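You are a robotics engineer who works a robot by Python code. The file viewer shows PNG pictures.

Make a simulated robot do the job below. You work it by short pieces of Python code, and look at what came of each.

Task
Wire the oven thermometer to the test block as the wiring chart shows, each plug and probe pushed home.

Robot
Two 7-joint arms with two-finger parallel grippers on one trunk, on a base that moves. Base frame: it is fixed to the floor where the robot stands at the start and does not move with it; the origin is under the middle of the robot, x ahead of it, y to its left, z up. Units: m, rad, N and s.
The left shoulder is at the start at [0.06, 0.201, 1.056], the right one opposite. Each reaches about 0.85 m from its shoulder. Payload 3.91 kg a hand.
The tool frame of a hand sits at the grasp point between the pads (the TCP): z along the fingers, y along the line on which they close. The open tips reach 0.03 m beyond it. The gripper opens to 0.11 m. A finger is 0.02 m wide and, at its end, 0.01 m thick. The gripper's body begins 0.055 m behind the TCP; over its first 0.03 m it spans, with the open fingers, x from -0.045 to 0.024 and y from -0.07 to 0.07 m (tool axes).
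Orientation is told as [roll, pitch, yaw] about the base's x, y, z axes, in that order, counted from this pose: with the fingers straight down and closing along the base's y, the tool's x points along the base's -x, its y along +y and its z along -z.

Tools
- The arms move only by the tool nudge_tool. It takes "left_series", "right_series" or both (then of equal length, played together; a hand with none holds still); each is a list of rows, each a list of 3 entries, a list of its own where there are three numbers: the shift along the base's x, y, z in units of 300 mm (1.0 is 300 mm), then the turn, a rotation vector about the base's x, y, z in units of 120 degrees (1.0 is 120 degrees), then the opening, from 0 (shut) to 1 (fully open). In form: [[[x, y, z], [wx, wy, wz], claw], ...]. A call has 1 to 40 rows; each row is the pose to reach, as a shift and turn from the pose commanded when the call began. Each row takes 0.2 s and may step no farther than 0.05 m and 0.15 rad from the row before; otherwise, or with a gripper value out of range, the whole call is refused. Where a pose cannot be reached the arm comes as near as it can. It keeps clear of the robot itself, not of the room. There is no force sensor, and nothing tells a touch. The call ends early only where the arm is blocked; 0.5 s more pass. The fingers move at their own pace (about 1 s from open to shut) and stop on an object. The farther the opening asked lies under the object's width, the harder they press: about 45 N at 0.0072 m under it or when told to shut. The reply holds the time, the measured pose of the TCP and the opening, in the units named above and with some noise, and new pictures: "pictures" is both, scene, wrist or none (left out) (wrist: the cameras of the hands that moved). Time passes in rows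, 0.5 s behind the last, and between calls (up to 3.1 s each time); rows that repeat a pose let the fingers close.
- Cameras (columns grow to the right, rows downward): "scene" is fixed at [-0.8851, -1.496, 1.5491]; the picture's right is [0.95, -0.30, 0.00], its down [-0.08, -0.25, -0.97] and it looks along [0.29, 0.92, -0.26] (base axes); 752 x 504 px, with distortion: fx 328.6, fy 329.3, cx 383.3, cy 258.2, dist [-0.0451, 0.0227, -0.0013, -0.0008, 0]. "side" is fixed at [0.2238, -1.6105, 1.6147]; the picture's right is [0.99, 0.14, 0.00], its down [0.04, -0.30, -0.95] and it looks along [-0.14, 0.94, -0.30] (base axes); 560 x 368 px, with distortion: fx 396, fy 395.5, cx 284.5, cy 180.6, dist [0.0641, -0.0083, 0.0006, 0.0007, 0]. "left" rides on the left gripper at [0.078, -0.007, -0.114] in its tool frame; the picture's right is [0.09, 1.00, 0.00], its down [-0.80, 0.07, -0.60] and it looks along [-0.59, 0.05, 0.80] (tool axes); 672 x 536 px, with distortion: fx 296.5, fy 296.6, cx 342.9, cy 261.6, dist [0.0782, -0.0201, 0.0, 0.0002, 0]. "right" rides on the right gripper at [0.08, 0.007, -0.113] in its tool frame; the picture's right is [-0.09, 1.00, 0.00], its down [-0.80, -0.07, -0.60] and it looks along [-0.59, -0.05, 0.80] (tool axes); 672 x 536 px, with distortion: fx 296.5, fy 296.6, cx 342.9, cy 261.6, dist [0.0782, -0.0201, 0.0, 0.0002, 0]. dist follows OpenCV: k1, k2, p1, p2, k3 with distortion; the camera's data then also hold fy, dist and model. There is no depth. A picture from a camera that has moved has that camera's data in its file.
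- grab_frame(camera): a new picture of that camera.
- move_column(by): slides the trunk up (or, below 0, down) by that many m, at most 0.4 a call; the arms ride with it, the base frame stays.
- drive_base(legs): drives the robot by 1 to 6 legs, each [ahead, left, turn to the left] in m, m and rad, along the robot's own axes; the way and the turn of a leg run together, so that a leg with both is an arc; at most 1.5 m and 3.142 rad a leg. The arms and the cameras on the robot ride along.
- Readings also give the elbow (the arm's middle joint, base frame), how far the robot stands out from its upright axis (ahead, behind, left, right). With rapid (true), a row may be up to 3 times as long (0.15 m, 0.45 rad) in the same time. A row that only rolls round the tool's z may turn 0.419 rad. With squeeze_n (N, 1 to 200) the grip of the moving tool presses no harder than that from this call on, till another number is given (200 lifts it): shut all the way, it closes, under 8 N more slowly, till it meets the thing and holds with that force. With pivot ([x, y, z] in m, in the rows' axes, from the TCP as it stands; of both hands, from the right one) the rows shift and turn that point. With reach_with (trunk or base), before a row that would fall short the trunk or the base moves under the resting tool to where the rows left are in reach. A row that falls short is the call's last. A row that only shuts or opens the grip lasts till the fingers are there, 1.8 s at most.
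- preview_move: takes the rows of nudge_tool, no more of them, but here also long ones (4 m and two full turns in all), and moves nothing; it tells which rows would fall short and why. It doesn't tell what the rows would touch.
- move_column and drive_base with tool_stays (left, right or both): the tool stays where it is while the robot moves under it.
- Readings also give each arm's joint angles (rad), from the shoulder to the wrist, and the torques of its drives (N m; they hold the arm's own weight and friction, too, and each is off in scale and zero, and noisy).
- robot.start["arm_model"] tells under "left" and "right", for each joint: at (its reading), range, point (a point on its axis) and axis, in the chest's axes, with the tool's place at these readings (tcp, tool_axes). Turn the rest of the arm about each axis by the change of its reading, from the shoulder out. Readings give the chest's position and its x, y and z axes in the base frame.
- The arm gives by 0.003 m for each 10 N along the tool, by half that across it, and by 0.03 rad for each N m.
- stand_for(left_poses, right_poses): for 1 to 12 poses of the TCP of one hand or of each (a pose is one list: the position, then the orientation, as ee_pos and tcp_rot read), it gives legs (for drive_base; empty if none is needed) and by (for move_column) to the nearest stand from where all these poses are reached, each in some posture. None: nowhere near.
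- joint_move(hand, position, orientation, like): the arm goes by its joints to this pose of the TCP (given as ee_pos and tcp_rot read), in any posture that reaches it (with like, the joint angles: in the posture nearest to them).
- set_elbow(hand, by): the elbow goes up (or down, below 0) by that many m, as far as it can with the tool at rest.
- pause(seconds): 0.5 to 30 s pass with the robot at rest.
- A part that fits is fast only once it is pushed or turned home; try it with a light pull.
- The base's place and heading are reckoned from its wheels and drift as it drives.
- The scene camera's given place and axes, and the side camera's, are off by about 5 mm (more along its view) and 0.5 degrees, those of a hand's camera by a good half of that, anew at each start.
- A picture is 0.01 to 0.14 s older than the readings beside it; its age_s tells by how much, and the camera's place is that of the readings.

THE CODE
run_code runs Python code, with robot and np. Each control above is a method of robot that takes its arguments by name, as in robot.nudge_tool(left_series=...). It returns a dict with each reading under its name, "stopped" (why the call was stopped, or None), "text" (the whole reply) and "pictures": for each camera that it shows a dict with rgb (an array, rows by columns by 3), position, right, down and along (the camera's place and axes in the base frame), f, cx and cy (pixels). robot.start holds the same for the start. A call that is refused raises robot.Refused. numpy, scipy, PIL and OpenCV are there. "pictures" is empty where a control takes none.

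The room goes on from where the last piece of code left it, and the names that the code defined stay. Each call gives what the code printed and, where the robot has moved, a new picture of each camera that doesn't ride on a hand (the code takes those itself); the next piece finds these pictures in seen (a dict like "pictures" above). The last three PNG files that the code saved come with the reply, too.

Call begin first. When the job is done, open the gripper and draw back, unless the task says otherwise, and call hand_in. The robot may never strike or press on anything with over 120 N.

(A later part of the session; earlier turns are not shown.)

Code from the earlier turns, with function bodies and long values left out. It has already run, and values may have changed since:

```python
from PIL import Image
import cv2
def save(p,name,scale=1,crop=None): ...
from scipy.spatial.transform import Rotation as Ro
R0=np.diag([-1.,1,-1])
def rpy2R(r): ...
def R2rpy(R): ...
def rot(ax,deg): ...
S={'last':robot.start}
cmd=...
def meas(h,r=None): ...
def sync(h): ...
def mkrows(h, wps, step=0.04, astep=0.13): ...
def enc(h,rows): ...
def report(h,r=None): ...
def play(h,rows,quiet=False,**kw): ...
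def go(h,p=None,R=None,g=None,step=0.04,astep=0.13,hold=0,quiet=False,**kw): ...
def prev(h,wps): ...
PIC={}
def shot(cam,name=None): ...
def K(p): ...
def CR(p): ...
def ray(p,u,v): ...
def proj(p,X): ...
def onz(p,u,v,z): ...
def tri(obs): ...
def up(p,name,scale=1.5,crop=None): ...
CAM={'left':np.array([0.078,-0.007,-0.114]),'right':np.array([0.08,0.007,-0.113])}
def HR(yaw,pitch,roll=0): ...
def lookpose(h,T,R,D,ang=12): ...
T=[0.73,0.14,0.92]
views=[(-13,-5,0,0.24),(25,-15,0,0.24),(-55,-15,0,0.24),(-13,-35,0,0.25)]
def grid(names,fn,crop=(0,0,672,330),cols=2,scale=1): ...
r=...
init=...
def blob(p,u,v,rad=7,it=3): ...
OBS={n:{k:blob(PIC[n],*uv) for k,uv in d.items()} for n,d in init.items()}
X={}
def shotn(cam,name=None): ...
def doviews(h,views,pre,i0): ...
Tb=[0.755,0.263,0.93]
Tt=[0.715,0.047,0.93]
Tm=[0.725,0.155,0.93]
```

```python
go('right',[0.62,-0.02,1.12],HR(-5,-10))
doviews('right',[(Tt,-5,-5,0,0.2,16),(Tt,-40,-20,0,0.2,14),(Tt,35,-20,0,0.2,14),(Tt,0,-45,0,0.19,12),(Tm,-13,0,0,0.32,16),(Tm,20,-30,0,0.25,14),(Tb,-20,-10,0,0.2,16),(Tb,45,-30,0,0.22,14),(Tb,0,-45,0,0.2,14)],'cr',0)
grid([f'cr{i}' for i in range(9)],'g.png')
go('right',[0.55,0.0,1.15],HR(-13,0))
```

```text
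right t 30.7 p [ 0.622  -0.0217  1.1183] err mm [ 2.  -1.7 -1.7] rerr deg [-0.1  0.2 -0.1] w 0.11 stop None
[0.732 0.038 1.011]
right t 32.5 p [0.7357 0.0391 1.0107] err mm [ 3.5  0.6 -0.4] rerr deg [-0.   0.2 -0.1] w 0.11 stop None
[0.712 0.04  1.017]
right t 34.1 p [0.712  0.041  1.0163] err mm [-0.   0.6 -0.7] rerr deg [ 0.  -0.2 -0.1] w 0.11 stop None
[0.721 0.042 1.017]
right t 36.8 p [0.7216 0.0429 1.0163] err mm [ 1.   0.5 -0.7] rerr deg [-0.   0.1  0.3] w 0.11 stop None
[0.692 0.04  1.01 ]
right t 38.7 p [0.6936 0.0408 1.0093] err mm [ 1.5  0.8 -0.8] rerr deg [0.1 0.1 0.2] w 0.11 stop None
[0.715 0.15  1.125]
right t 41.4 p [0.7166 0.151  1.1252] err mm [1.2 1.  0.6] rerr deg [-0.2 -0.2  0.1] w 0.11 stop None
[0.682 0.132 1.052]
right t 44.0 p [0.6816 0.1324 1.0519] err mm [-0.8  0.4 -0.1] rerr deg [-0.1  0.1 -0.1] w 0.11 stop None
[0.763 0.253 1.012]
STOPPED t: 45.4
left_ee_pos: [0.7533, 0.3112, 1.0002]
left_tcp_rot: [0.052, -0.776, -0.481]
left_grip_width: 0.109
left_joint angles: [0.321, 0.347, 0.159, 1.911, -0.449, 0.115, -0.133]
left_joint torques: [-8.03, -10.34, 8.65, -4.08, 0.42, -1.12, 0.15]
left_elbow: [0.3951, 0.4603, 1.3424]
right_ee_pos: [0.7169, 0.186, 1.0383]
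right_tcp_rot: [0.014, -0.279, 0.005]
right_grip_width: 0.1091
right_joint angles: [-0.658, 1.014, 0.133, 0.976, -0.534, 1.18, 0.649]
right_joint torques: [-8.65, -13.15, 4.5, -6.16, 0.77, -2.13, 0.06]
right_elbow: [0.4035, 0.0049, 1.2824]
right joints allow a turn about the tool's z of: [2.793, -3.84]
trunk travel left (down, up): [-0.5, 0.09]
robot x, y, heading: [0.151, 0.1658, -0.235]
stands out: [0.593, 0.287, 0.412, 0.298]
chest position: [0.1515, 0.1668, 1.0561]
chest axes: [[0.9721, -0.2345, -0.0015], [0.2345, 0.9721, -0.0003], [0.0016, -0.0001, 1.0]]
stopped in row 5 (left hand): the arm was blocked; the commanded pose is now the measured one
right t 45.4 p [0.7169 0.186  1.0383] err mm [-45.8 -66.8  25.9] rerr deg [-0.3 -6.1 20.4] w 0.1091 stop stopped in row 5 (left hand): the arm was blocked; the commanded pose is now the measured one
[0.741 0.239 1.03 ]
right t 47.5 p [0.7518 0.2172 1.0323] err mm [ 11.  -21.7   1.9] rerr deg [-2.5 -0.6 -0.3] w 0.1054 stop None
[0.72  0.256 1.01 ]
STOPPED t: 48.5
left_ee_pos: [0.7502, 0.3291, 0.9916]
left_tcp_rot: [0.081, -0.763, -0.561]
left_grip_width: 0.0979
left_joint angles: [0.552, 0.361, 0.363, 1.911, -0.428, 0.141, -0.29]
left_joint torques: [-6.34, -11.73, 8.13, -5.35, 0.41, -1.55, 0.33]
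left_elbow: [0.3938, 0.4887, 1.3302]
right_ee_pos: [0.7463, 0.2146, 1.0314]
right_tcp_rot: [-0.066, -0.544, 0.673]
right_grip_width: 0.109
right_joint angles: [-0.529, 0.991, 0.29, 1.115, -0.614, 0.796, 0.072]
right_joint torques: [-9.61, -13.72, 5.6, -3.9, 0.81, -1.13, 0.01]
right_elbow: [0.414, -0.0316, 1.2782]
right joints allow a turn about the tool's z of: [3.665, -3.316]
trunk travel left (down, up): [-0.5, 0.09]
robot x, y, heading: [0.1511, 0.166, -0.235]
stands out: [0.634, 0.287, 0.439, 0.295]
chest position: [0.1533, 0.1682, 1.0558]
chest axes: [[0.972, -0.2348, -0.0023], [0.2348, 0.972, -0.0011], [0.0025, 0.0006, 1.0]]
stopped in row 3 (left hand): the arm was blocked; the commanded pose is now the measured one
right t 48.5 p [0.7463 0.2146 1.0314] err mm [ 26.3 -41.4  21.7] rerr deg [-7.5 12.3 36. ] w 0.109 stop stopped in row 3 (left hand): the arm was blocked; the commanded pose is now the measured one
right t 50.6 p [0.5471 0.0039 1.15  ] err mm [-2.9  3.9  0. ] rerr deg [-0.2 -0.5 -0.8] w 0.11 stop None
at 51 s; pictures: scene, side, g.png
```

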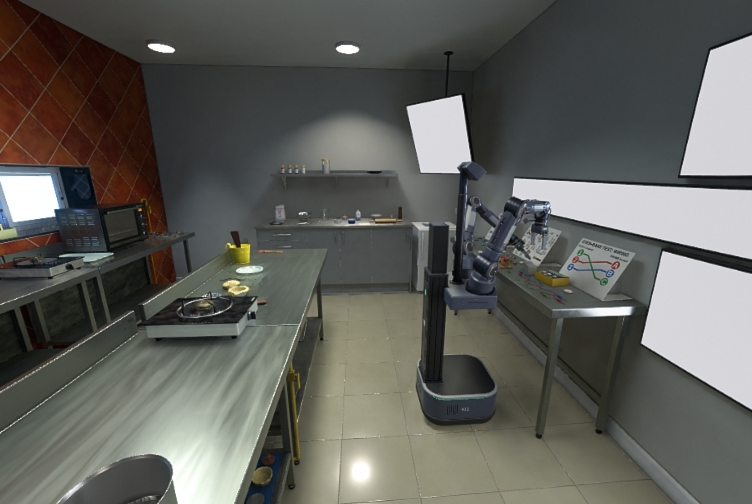

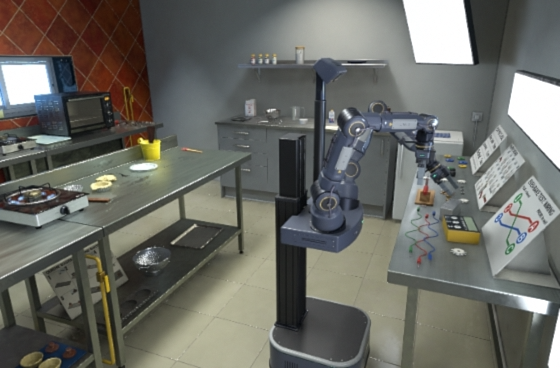

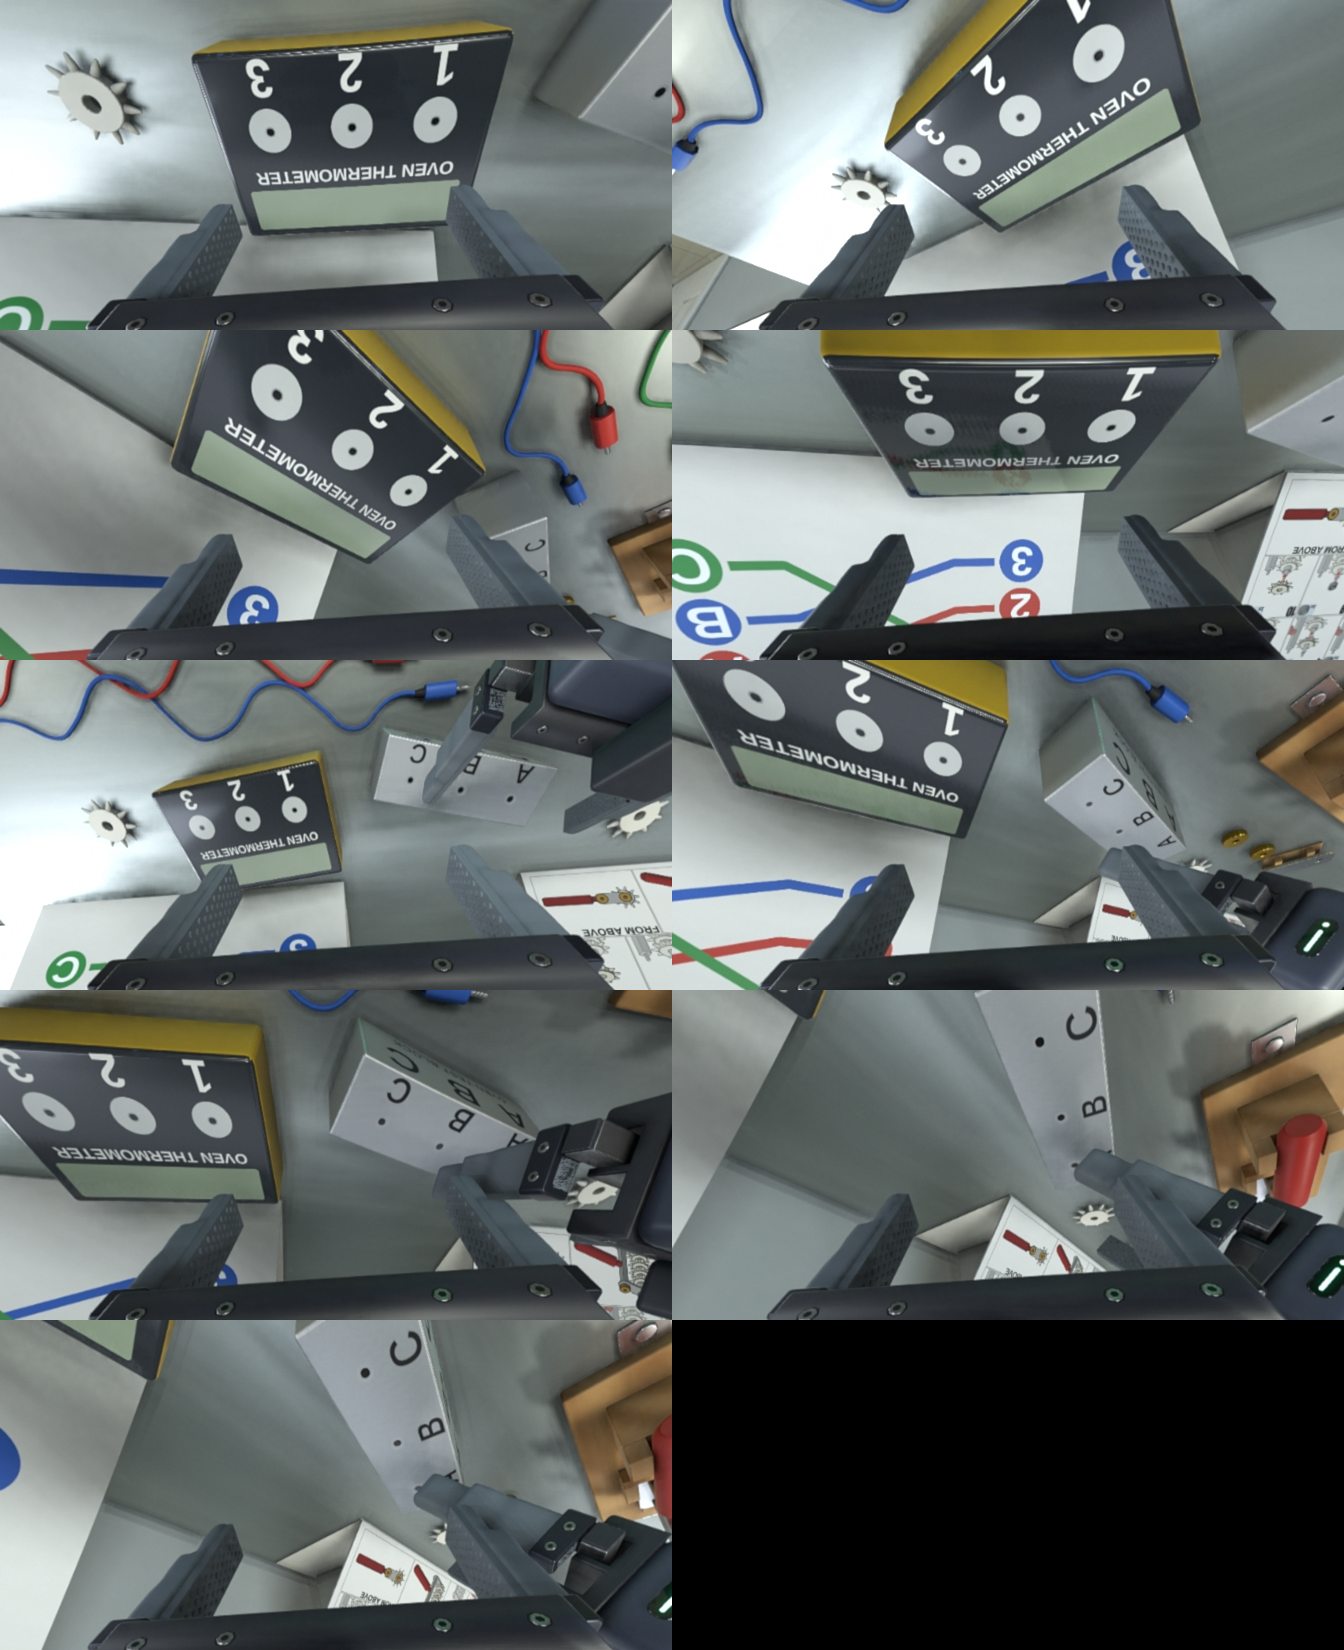

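```python
r=robot.pause(seconds=0.5); S['last']=r; print(r['text'])
sync('left')
def handpts(P,R,w=0.11):
    pts=[]
    for s in(-1,1):
        for z in np.linspace(-0.055,0.03,6): pts.append([0,s*(w/2+0.006),z,0.013])
    for y in np.linspace(-0.055,0.055,5):
        for z in(-0.07,-0.10): pts.append([-0.01,y,z,0.036])
    for z in(-0.13,-0.16,-0.2,-0.23): pts.append([0,0,z,0.05])
    pts.append([0.085,0,-0.125,0.03]); pts.append([0.05,0,-0.14,0.025])
    a=np.array(pts); return P+a[:,:3]@R.T,a[:,3]
def handgap(h,P,R,g):
    o='left' if h=='right' else 'right'
    A,ra=handpts(P,R,g*0.11); Po,Rr=meas(o); B,rb=handpts(Po,Rr,S['last'][o+'_grip_width'])
    el=np.array(S['last'][o+'_elbow']); wr=Po-0.205*Rr[:,2]
    B=np.vstack([B]+[wr+(el-wr)*t for t in np.linspace(0,1,7)]); rb=np.r_[rb,[0.055]*7]
    return (np.linalg.norm(A[:,None]-B[None],axis=2)-ra[:,None]-rb[None]).min()
class Halt(Exception): pass
def play(h,rows,quiet=False,mingap=0.015,**kw):
    gap=min(handgap(h,*rw) for rw in rows)
    if gap<mingap: raise Halt(f'hands too close {gap:.3f}')
    while rows:
        ch,rows=rows[:40],rows[40:]
        r=robot.nudge_tool(**{h+'_series':enc(h,ch)},**kw); S['last']=r
        cmd[h].update(p=ch[-1][0],R=ch[-1][1],g=ch[-1][2])
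        if r['stopped']:
            print('STOPPED',r['text']); report(h); sync('left'); sync('right'); raise Halt('stopped')
    if not quiet: report(h)
    return r
P=cmd['left']['p']
go('left',P+[-0.01,0,0.08],None)
go('left',[0.70,0.33,1.12],HR(-13,-5),hold=2)
p=shotn('left','chk'); save(p,'l.png',2,(0,0,672,340))
```

```text
t: 51.1
left_ee_pos: [0.7508, 0.3283, 0.9923]
left_tcp_rot: [0.07, -0.765, -0.54]
left_grip_width: 0.0986
left_joint angles: [0.518, 0.358, 0.333, 1.909, -0.428, 0.14, -0.264]
left_joint torques: [-3.15, -11.61, 3.86, -5.31, 0.02, -0.79, 0.06]
left_elbow: [0.3954, 0.4814, 1.3343]
right_ee_pos: [0.5474, 0.0039, 1.1499]
right_tcp_rot: [-0.006, -0.009, -0.241]
right_grip_width: 0.11
right_joint angles: [-0.503, 0.384, 0.091, 1.443, -0.333, 1.513, 0.644]
right_joint torques: [-3.33, -8.49, 2.12, -5.89, -0.09, 0.01, -0.13]
right_elbow: [0.2548, -0.1175, 1.3727]
trunk travel left (down, up): [-0.5, 0.09]
robot x, y, heading: [0.1511, 0.166, -0.235]
stands out: [0.588, 0.287, 0.434, 0.325]
chest position: [0.1516, 0.1682, 1.0563]
chest axes: [[0.972, -0.2348, -0.0017], [0.2348, 0.972, -0.0006], [0.0018, 0.0002, 1.0]]
left t 52.8 p [0.7412 0.3278 1.0734] err mm [ 0.4 -0.5  1.1] rerr deg [-0.   0.   0.1] w 0.1096 stop None
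left t 54.5 p [0.7022 0.3283 1.1219] err mm [ 2.2 -1.7  1.9] rerr deg [-0.  -0.1  0.1] w 0.1096 stop None
at 55 s; pictures: scene, side, l.png
```

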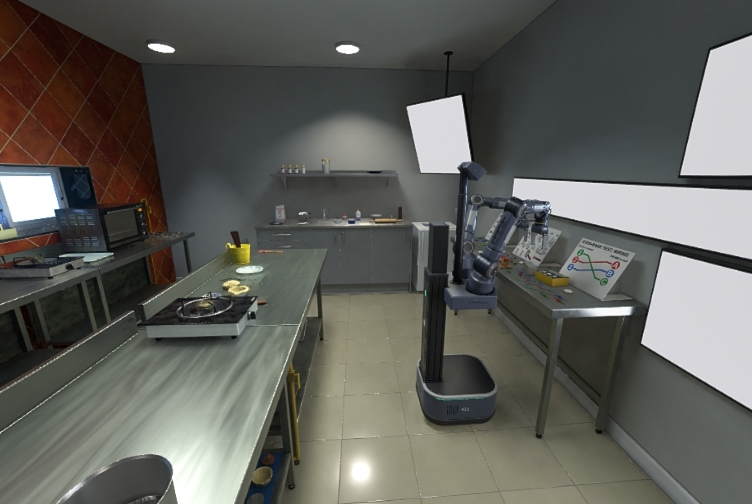

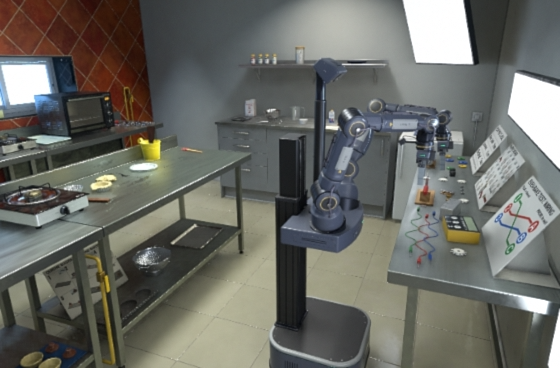

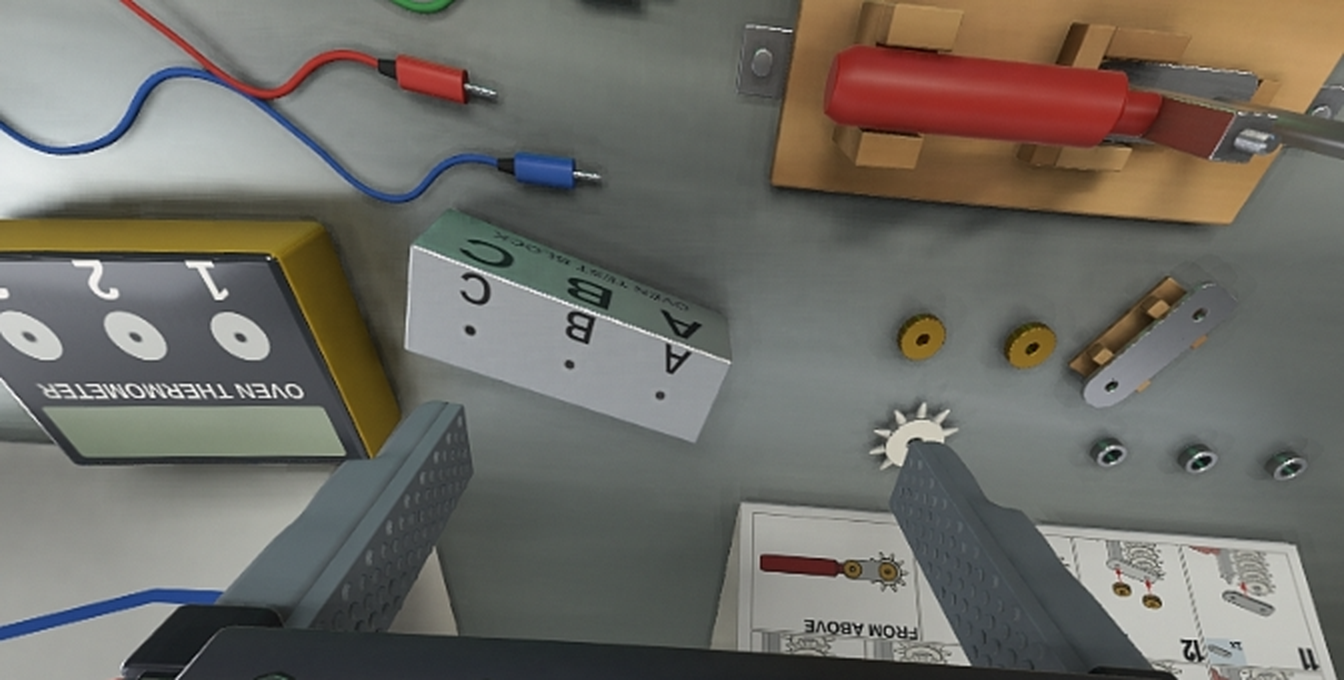

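```python
go('right',[0.46,-0.2,1.17],HR(-13,0))
def doviews(h,views,pre,i0):
    for i,(T,y,pt,ro,D,ang) in enumerate(views):
        R=HR(y,pt,ro); P=lookpose(h,T,R,D,ang); P[2]=max(P[2],1.01); print(np.round(P,3))
        go(h,P,R,hold=2); shotn(h,f'{pre}{i0+i}')
doviews('left',[(Tb,20,-20,0,0.21,18),(Tb,-55,-5,0,0.23,14),(Tm,-13,0,0,0.32,16),(Tt,-13,-45,0,0.2,12),(Tt,-45,-10,0,0.21,14),(Tt,10,-10,0,0.21,18)],'cl',5)
grid([f'cl{i}' for i in range(4,11)],'g.png')
go('left',[0.60,0.33,1.15],HR(-13,0))
```

```text
right t 56.9 p [ 0.4581 -0.1967  1.1705] err mm [-1.9  3.3  0.5] rerr deg [-0.4 -0.4 -0.6] w 0.11 stop None
[0.737 0.264 1.015]
left t 58.7 p [0.7349 0.2621 1.016 ] err mm [-1.7 -1.7  1. ] rerr deg [ 0.1 -0.3 -0.2] w 0.1096 stop None
[0.768 0.257 1.041]
left t 61.3 p [0.7672 0.2549 1.0408] err mm [-0.9 -1.7  0.1] rerr deg [-0.  -0.2 -0.1] w 0.1096 stop None
[0.717 0.164 1.124]
left t 63.6 p [0.7184 0.1625 1.1255] err mm [ 1.8 -1.6  1.9] rerr deg [-0.1 -0.  -0.1] w 0.1096 stop None
[0.685 0.061 1.013]
left t 65.7 p [0.6847 0.0576 1.0123] err mm [-0.7 -3.4 -1.2] rerr deg [ 0.  -0.2  0.1] w 0.1096 stop None
[0.728 0.044 1.023]
left t 67.7 p [0.7283 0.0421 1.0248] err mm [ 0.4 -1.9  1.7] rerr deg [ 0.1 -0.1 -0.4] w 0.1096 stop None
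[0.712 0.054 1.017]
left t 69.7 p [0.7129 0.0516 1.0176] err mm [ 1.1 -2.   0.9] rerr deg [ 0.3  0.  -0.2] w 0.1096 stop None
left t 72.0 p [0.6026 0.3286 1.153 ] err mm [ 2.6 -1.4  3. ] rerr deg [-0.2 -0.3  0.1] w 0.1096 stop None
at 72 s; pictures: scene, side, g.png
```

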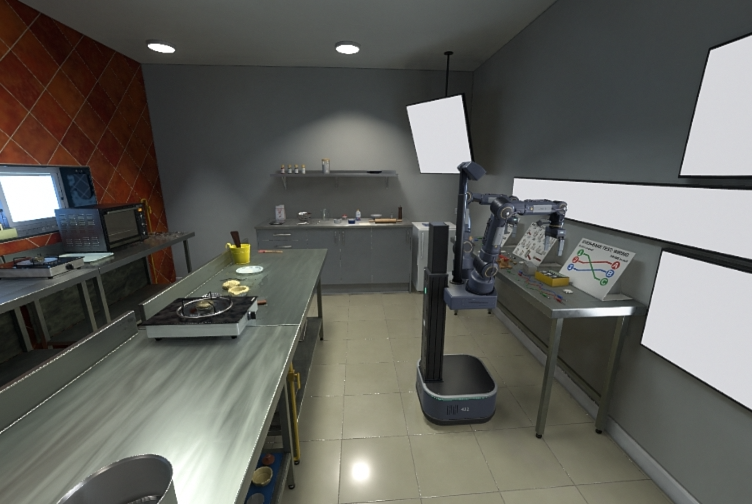

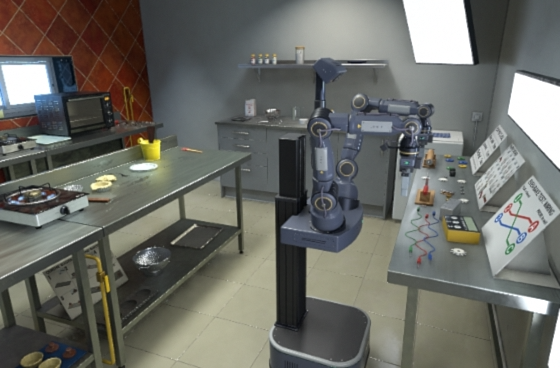

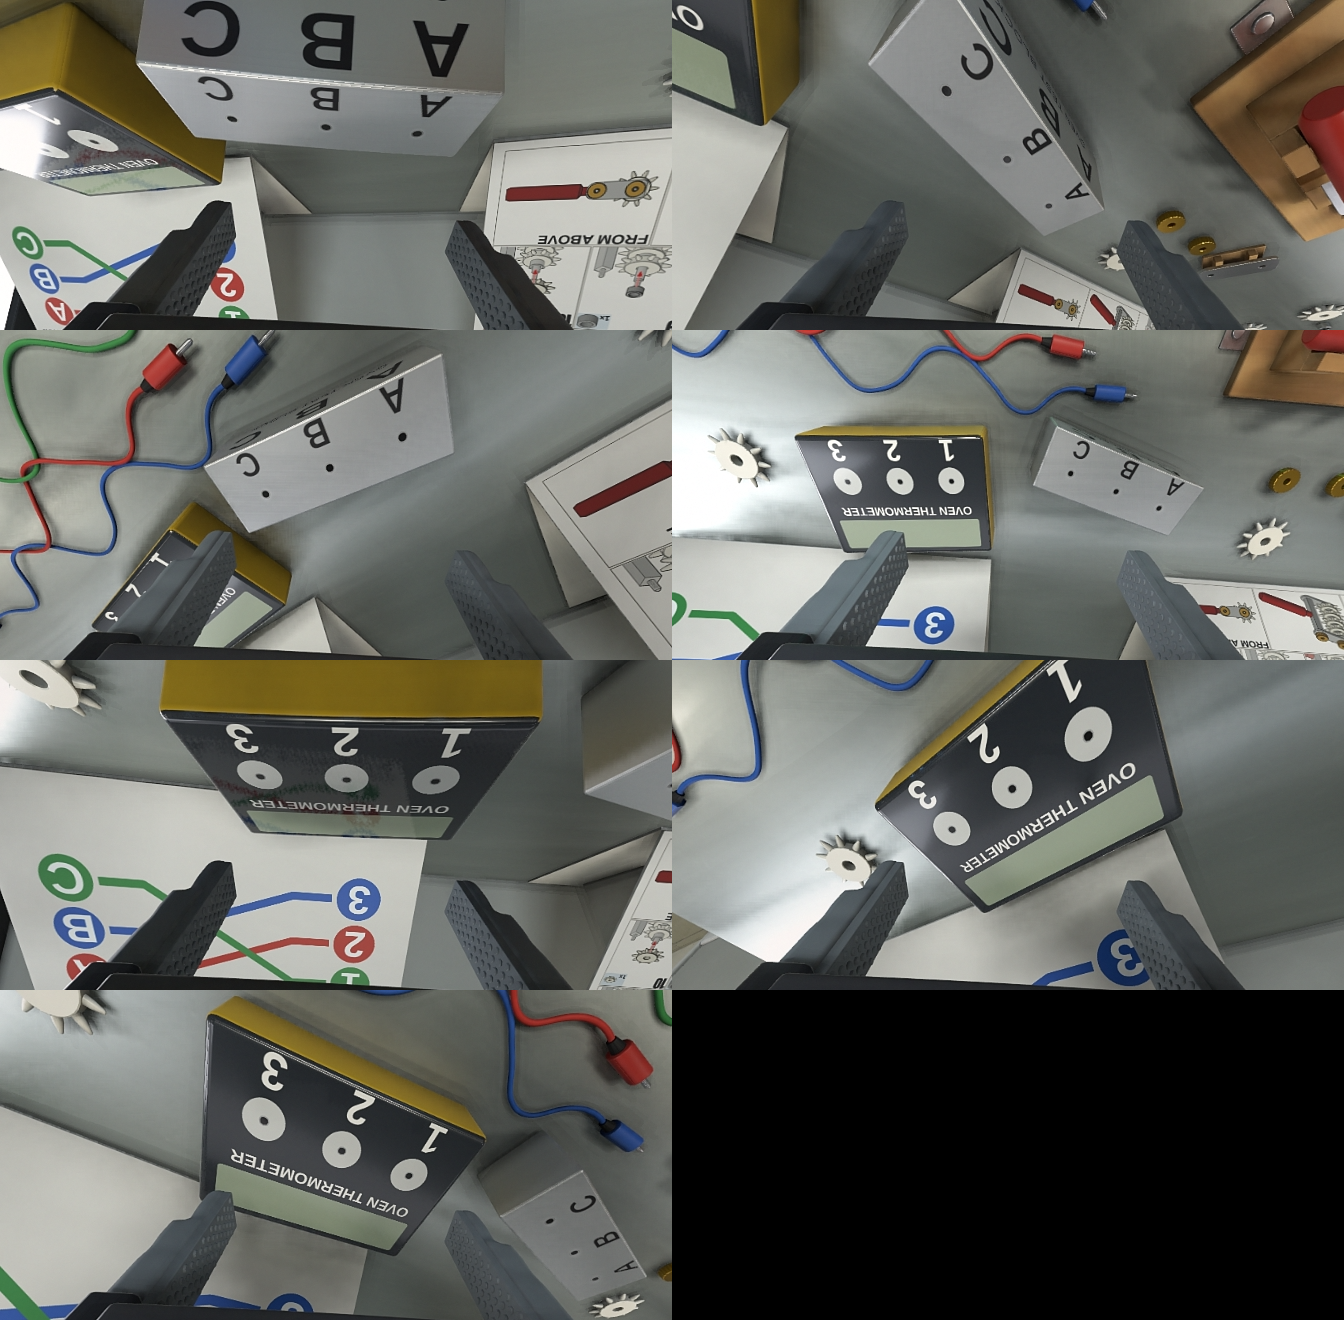

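```python
from scipy.optimize import least_squares
init.update({
'cl4':{'C':(232,119),'B':(326,127),'A':(417,133)},
'cl5':{'C':(274,91),'B':(335,159),'A':(376,206)},
'cl6':{'C':(266,164),'B':(330,137),'A':(403,106)},
'cl7':{'1':(279,151),'2':(228,151),'3':(175,151),'C':(399,142),'B':(444,161),'A':(487,178)},
'cl8':{'1':(435,121),'2':(347,119),'3':(259,117)},
'cl9':{'1':(416,75),'2':(340,128),'3':(280,169)},
'cl10':{'1':(409,185),'2':(342,160),'3':(264,130),'C':(549,231),'B':(574,262)},
'chk':{'1':(121,169),'2':(68,168),'C':(235,165),'B':(285,182),'A':(330,197)},
'cr0':{'1':(435,121),'2':(352,127),'3':(270,132),'C':(660,92)},
'cr1':{'1':(426,55),'2':(348,116),'3':(290,160)},
'cr2':{'1':(408,161),'2':(353,121),'3':(277,65)},
'cr3':{'1':(439,98),'2':(351,100),'3':(258,101),'C':(656,88)},
'cr4':{'1':(294,150),'2':(248,159),'3':(202,167),'C':(411,120),'B':(461,130),'A':(510,138)},
'cr5':{'1':(271,99),'2':(188,73),'3':(82,37),'C':(417,144),'B':(446,171)},
})
OBS={n:{k:blob(PIC[n],*uv) for k,uv in d.items()} for n,d in init.items()}
for n in OBS: PIC[n]['raw']=PIC[n].get('raw') or (np.array(PIC[n]['position']),CR(PIC[n]))
CAL={'left':np.zeros(6),'right':np.zeros(6)}
def applycal(p,c=None):
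    c=CAL[p['cam']] if c is None else c
    o,M=p['raw']; q=dict(p)
    q['position']=o+M.T@c[:3]; M2=Ro.from_rotvec(c[3:]).as_matrix()@M
    q['right'],q['down'],q['along']=M2
    return q
keys='123ABC'
def res(x,verbose=False):
    cal={'left':x[:6],'right':x[6:12]}; off=x[12:15]; XX=x[15:].reshape(-1,3); out=[]
    for n,d in OBS.items():
        p=applycal(PIC[n],cal[PIC[n]['cam']]); ks=list(d)
        e=proj(p,[XX[keys.index(k)]+(off if p['cam']=='right' else 0) for k in ks])-np.array([d[k] for k in ks])
        if verbose: print(n,dict(zip(ks,np.round(e,1).tolist())))
        out+=list(e.ravel())
    for c in cal.values(): out+=list(c[:3]/0.003*0.3)+list(c[3:]/0.006*0.3)
    out+=list(off/0.002*0.3)
    return np.array(out)
x0=np.r_[np.zeros(15),np.array([X[k] for k in keys]).ravel()]
sol=least_squares(res,x0,x_scale=0.001,loss='soft_l1',f_scale=0.5); x=sol.x; res(x,True)
print(np.round(x[:6],4),np.round(x[6:12],4),np.round(x[12:15],4)); print(np.round(x[15:].reshape(-1,3),4)); print(np.std(sol.fun))
```

```text
cl0 {'1': [-0.0, 0.2], '2': [0.0, 0.2], '3': [-0.1, 0.2], 'C': [-0.5, -0.1], 'B': [-0.5, -0.3], 'A': [-0.3, -0.3]}
cl1 {'1': [-0.4, 0.1], '2': [-0.7, 0.1], 'C': [0.1, 0.2], 'B': [0.2, 0.3]}
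cl2 {'1': [0.8, 0.2], '2': [0.4, 0.1], 'C': [1.9, -0.2]}
cl3 {'1': [0.7, -0.1], '2': [0.7, -0.2], '3': [0.9, -0.2], 'C': [0.0, 0.4], 'B': [0.0, 0.5], 'A': [0.0, 0.7]}
cl4 {'C': [-0.4, -1.0], 'B': [0.0, -0.8], 'A': [0.5, -0.2]}
cl5 {'C': [-0.4, 0.7], 'B': [-0.1, 0.7], 'A': [0.0, 0.7]}
cl6 {'C': [0.6, 0.7], 'B': [0.2, 0.7], 'A': [-0.2, 0.8]}
cl7 {'1': [-0.5, 0.3], '2': [-0.7, 0.3], '3': [-0.8, 0.3], 'C': [-0.4, 0.2], 'B': [-0.5, 0.1], 'A': [-0.3, -0.0]}
cl8 {'1': [0.1, 0.6], '2': [0.0, 0.3], '3': [0.1, 0.1]}
cl9 {'1': [-1.5, -0.3], '2': [-1.1, -0.5], '3': [-0.9, -0.5]}
cl10 {'1': [0.5, -0.4], '2': [0.4, -0.5], '3': [0.2, -0.5], 'C': [0.6, -0.3], 'B': [0.7, -0.4]}
chk {'1': [0.2, -0.9], '2': [-0.0, -1.0], 'C': [0.1, -0.9], 'B': [0.2, -0.7], 'A': [0.2, -0.7]}
cr0 {'1': [-2.3, -0.1], '2': [-1.6, 0.1], '3': [-1.2, 0.2], 'C': [-5.2, -0.6]}
cr1 {'1': [-0.3, -0.1], '2': [0.2, -0.1], '3': [0.4, 0.2]}
cr2 {'1': [-0.1, 0.2], '2': [-0.1, 0.1], '3': [-0.1, 0.1]}
cr3 {'1': [1.4, 0.1], '2': [1.5, 0.1], '3': [1.5, 0.1], 'C': [1.2, 0.6]}
cr4 {'1': [0.4, 0.1], '2': [0.3, 0.3], '3': [0.0, 0.4], 'C': [0.1, -0.1], 'B': [0.1, -0.4], 'A': [0.1, -0.5]}
cr5 {'1': [-0.1, -0.2], '2': [-0.0, -0.3], '3': [0.0, -0.5], 'C': [-0.4, 0.0], 'B': [-0.3, 0.2]}
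[-0.0024 -0.0053  0.0079 -0.0025 -0.012   0.0017] [-0.0006  0.006   0.0044 -0.0029 -0.0115  0.0011] [ 0.0005 -0.     -0.0011]
[[ 7.211e-01  9.920e-02  9.247e-01]
 [ 7.155e-01  4.940e-02  9.249e-01]
 [ 7.099e-01 -4.000e-04  9.250e-01]
 [ 7.747e-01  3.036e-01  9.305e-01]
 [ 7.513e-01  2.595e-01  9.301e-01]
 [ 7.279e-01  2.154e-01  9.301e-01]]
0.6840888715318199
at 72 s; pictures: none, as the robot has not moved
```

```python
CAL['left']=x[:6].copy();CAL['right']=x[6:12].copy()
H={k:x[15:].reshape(-1,3)[i].copy() for i,k in enumerate(keys)}
for n in list(PIC):
    if 'raw' in PIC[n]: PIC[n]=applycal(PIC[n])
def shotn(cam,name=None):
    p=dict(shot(cam)); p['cam']=cam; p['raw']=(np.array(p['position']),CR(p))
    if cam in cmd: p['tool']=meas(cam); p=applycal(p)
    if name: PIC[name]=p
    return p
from PIL import ImageDraw
def zoom(p,c,half,scale,marks=(),flip=False,ticks=True):
    hx,hy=(half,half) if np.isscalar(half) else half
    x0,y0=int(round(c[0]))-hx,int(round(c[1]))-hy
    im=Image.fromarray(p['rgb']).crop((x0,y0,x0+2*hx,y0+2*hy)).resize((2*hx*scale,2*hy*scale),Image.BICUBIC)
    d=ImageDraw.Draw(im)
    f=lambda u,v:((u-x0+.5)*scale,(v-y0+.5)*scale)
    for m in marks:
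        col=m[2] if len(m)>2 else 'magenta'; a,b=f(m[0],m[1]); d.ellipse((a-2,b-2,a+2,b+2),fill=col)
    if ticks:
        st=10 if scale>=4 else 20
        for u in range((x0//st+1)*st,x0+2*hx,st): a,_=f(u,0); d.line((a,0,a,6),fill='yellow'); d.text((a-8,7),str(u),fill='yellow')
        for v in range((y0//st+1)*st,y0+2*hy,st): _,b=f(0,v); d.line((0,b,6,b),fill='yellow'); d.text((8,b-5),str(v),fill='yellow')
    return im
def cat(ims,fn,cols=None):
    cols=cols or len(ims); w=max(i.width for i in ims); h=max(i.height for i in ims)
    G=Image.new('RGB',(w*cols,h*((len(ims)+cols-1)//cols)))
    for i,im in enumerate(ims): G.paste(im,((i%cols)*w,(i//cols)*h))
    G.save(fn)
ims=[]
for n in('cl9','cr1'):
    p=PIC[n]; P,R=p['tool']; q=applycal(p,np.zeros(6))
    for s in(-1,1):
        pts=[P+R@np.array([a,s*b,0.03]) for a in(-0.01,0.01) for b in(0.055,0.065)]
        m=[(*u,'magenta') for u in proj(p,pts)]+[(*u,'cyan') for u in proj(q,pts)]
        ims.append(zoom(p,proj(p,pts).mean(0)+[0,15],45,6,m))
cat(ims,'f.png',2)
Tp=[0.645,0.25,0.875]
doviews('left',[(Tp,-13,5,0,0.24,14),(Tp,-70,-10,0,0.25,14),(Tp,-13,-25,0,0.26,14)],'pl',0)
grid([f'pl{i}' for i in range(3)],'g.png',crop=(150,0,550,260),scale=2)
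```

```text
[0.676 0.25  1.01 ]
left t 73.7 p [0.6775 0.2453 1.0115] err mm [ 1.5 -4.7  1.5] rerr deg [0.1 0.  0.1] w 0.1096 stop None
[0.65  0.257 1.01 ]
left t 75.8 p [0.6519 0.2537 1.0104] err mm [ 2.1 -3.5  0.4] rerr deg [-0.1 -0.2 -0.1] w 0.1096 stop None
[0.603 0.267 1.01 ]
left t 78.0 p [0.6045 0.2645 1.0124] err mm [ 1.5 -2.4  2.4] rerr deg [-0.2 -0.1  0. ] w 0.1096 stop None
at 78 s; pictures: scene, side, f.png, g.png
```

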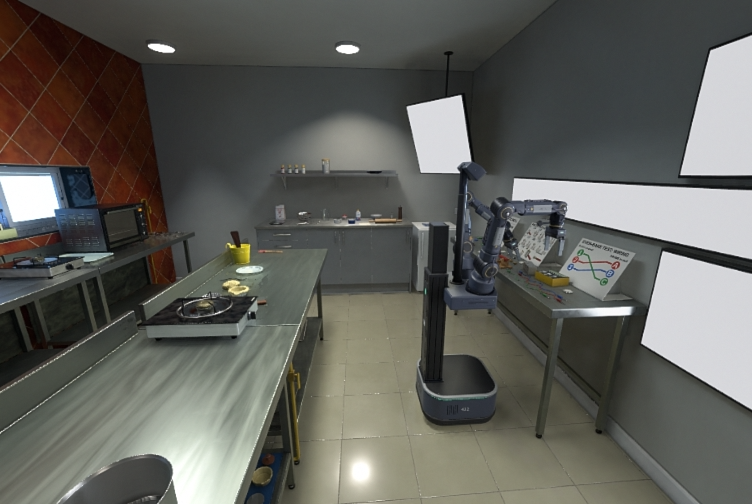

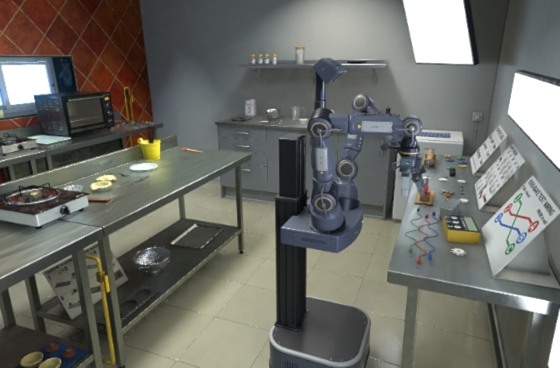

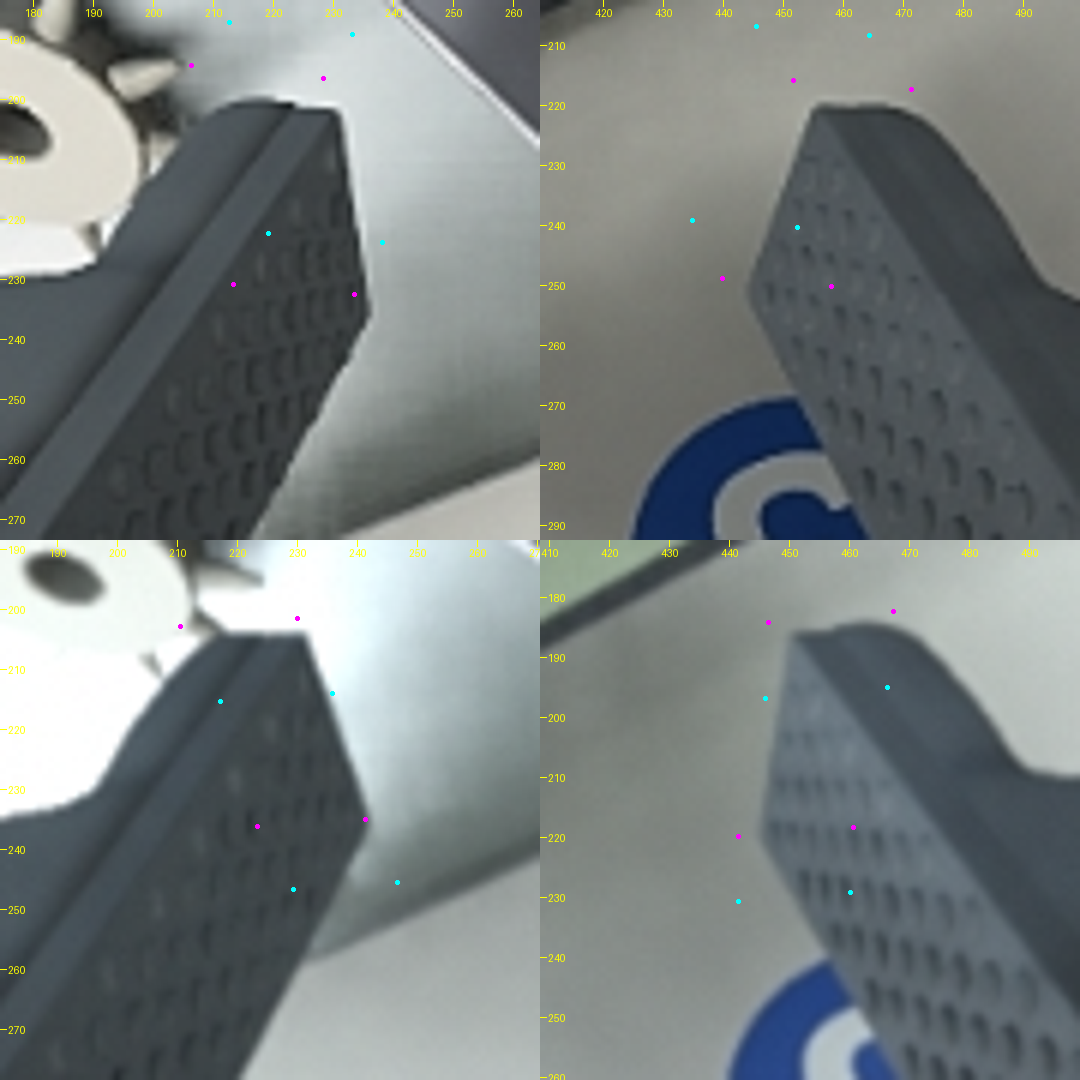

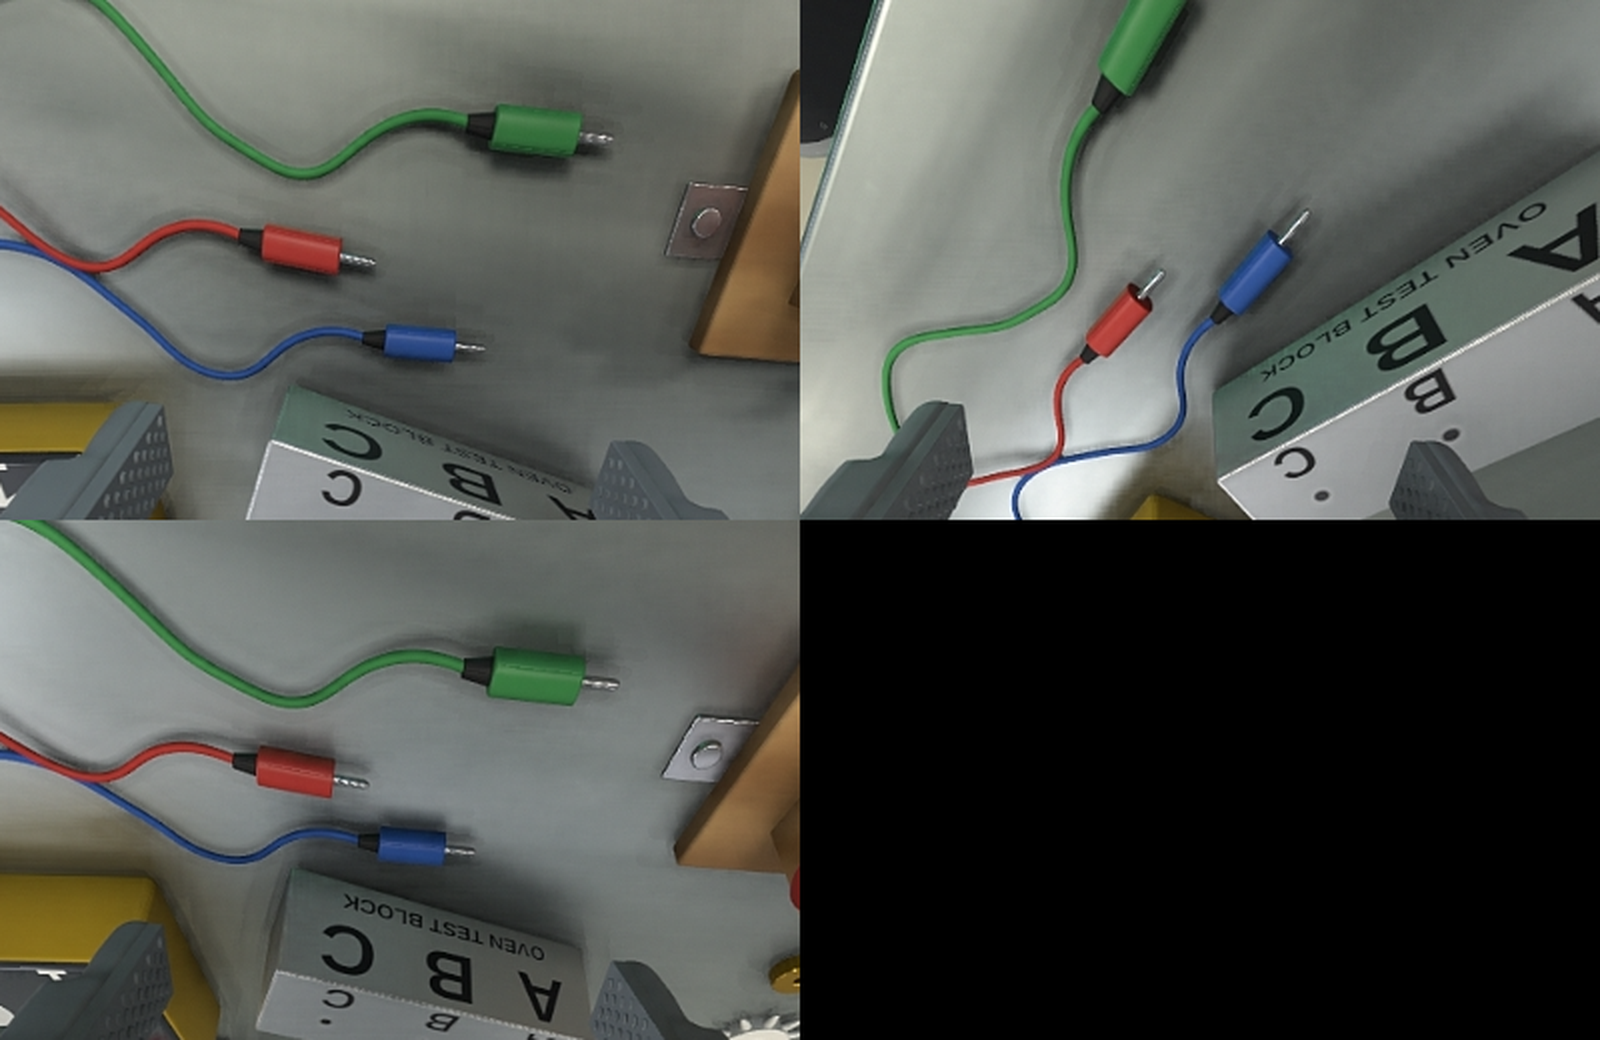

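```python
FT={'cl9':[((1,-1),(231.3,201.7)),((-1,-1),(236.3,235.5)),((1,1),(455.5,220)),((-1,1),(444.3,251))],
    'cr1':[((1,-1),(231.5,204)),((-1,-1),(242,236)),((1,1),(450.5,186)),((-1,1),(445,220))]}
for n,d in {'pl0':{},'pl1':{'C':(411,248),'B':(475,217)}}.items():
    if d: OBS[n]={k:blob(PIC[n],*uv) for k,uv in d.items()}
OBS.pop('cr0',None)
def res2(x,verbose=False):
    out=list(res(x[:-2],verbose)); cal={'left':x[:6],'right':x[6:12]}
    for n,L in FT.items():
        p=applycal(PIC[n],cal[PIC[n]['cam']]); P,R=p['tool']; w=0.0548 if n=='cl9' else 0.055
        e=proj(p,[P+R@np.array([a*x[-2],s*w,x[-1]]) for (a,s),_ in L])-np.array([u for _,u in L])
        if verbose: print(n,np.round(e,1).tolist())
        out+=list(e.ravel())
    return np.array(out)
sol=least_squares(res2,np.r_[x,0.01,0.03],x_scale=0.001,loss='soft_l1',f_scale=0.7); x2=sol.x; res2(x2,True)
print(np.round(x2[:6],4),np.round(x2[6:12],4),np.round(x2[12:15],4),x2[-2:]); print(np.round(x2[15:-2].reshape(-1,3),4)); print(np.std(sol.fun))
CAL['left']=x2[:6].copy();CAL['right']=x2[6:12].copy()
H={k:x2[15:-2].reshape(-1,3)[i].copy() for i,k in enumerate(keys)}
for n in list(PIC):
    if 'raw' in PIC[n]: PIC[n]=applycal(PIC[n])
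cat([zoom(PIC['pl0'],(420,67),(45,25),7),zoom(PIC['pl2'],(420,79),(45,25),7),zoom(PIC['pl0'],(303,125),(45,25),7),zoom(PIC['pl2'],(300,126),(45,25),7),zoom(PIC['pl0'],(362,172),(45,25),7),zoom(PIC['pl2'],(358,163),(45,25),7)],'z.png',2)
cat([zoom(PIC['pl1'],(345,140),(70,50),7)],'z2.png')
```

```text
cl0 {'1': [0.1, 0.4], '2': [0.2, 0.5], '3': [-0.1, 0.4], 'C': [-0.4, -0.2], 'B': [-0.6, -0.4], 'A': [-0.4, -0.5]}
cl1 {'1': [-0.0, -0.2], '2': [-0.5, -0.3], 'C': [0.5, -0.2], 'B': [0.5, 0.1]}
cl2 {'1': [1.1, 0.5], '2': [0.7, 0.5], 'C': [1.9, 0.6]}
cl3 {'1': [0.8, -0.1], '2': [0.8, -0.2], '3': [0.7, -0.1], 'C': [0.1, 0.3], 'B': [-0.1, 0.5], 'A': [-0.0, 0.5]}
cl4 {'C': [-0.2, -0.5], 'B': [-0.0, -0.0], 'A': [0.7, -0.0]}
cl5 {'C': [-0.0, 0.4], 'B': [0.1, 0.6], 'A': [0.4, 0.6]}
cl6 {'C': [0.8, 1.3], 'B': [0.2, 1.6], 'A': [-0.0, 1.5]}
cl7 {'1': [-0.5, 0.4], '2': [-0.7, 0.5], '3': [-1.0, 0.4], 'C': [-0.5, 0.1], 'B': [-0.6, 0.1], 'A': [-0.4, -0.2]}
cl8 {'1': [0.4, 0.3], '2': [0.3, 0.0], '3': [0.2, -0.1]}
cl9 {'1': [-1.4, 0.2], '2': [-0.9, -0.0], '3': [-0.8, -0.1]}
cl10 {'1': [0.8, -0.7], '2': [0.7, -0.8], '3': [0.4, -0.8], 'C': [0.9, -0.8], 'B': [0.9, -0.8]}
chk {'1': [0.1, -0.6], '2': [-0.2, -0.6], 'C': [-0.1, -0.7], 'B': [-0.0, -0.5], 'A': [0.2, -0.7]}
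cr1 {'1': [-0.4, 0.5], '2': [0.4, 0.4], '3': [0.7, 0.6]}
cr2 {'1': [0.1, -0.6], '2': [0.0, -0.8], '3': [-0.1, -1.1]}
cr3 {'1': [1.1, 0.0], '2': [1.5, 0.1], '3': [1.7, 0.3], 'C': [0.2, 0.2]}
cr4 {'1': [0.4, 0.4], '2': [0.3, 0.7], '3': [-0.0, 0.8], 'C': [-0.1, -0.2], 'B': [-0.2, -0.5], 'A': [-0.1, -0.8]}
cr5 {'1': [-0.1, -0.1], '2': [0.0, -0.1], '3': [-0.0, -0.2], 'C': [-0.5, -0.2], 'B': [-0.4, 0.1]}
pl1 {'C': [-0.0, -0.0], 'B': [0.7, -1.8]}
cl9 [[-2.8, -0.5], [-2.7, -0.1], [-1.4, 0.1], [-1.6, 0.3]]
cr1 [[-0.8, 0.3], [-0.4, -0.1], [-1.0, 0.1], [-0.4, -0.0]]
[-0.0033 -0.0056  0.0078 -0.0019 -0.0132 -0.0003] [-0.0016  0.007   0.004  -0.0047 -0.0119 -0.0021] [ 0.0007 -0.0003 -0.0003] [0.00938594 0.02700762]
[[ 7.210e-01  9.880e-02  9.245e-01]
 [ 7.154e-01  4.900e-02  9.246e-01]
 [ 7.097e-01 -9.000e-04  9.247e-01]
 [ 7.746e-01  3.032e-01  9.304e-01]
 [ 7.511e-01  2.589e-01  9.303e-01]
 [ 7.277e-01  2.149e-01  9.300e-01]]
0.6571931782314724
at 78 s; pictures: z.png, z2.png
```

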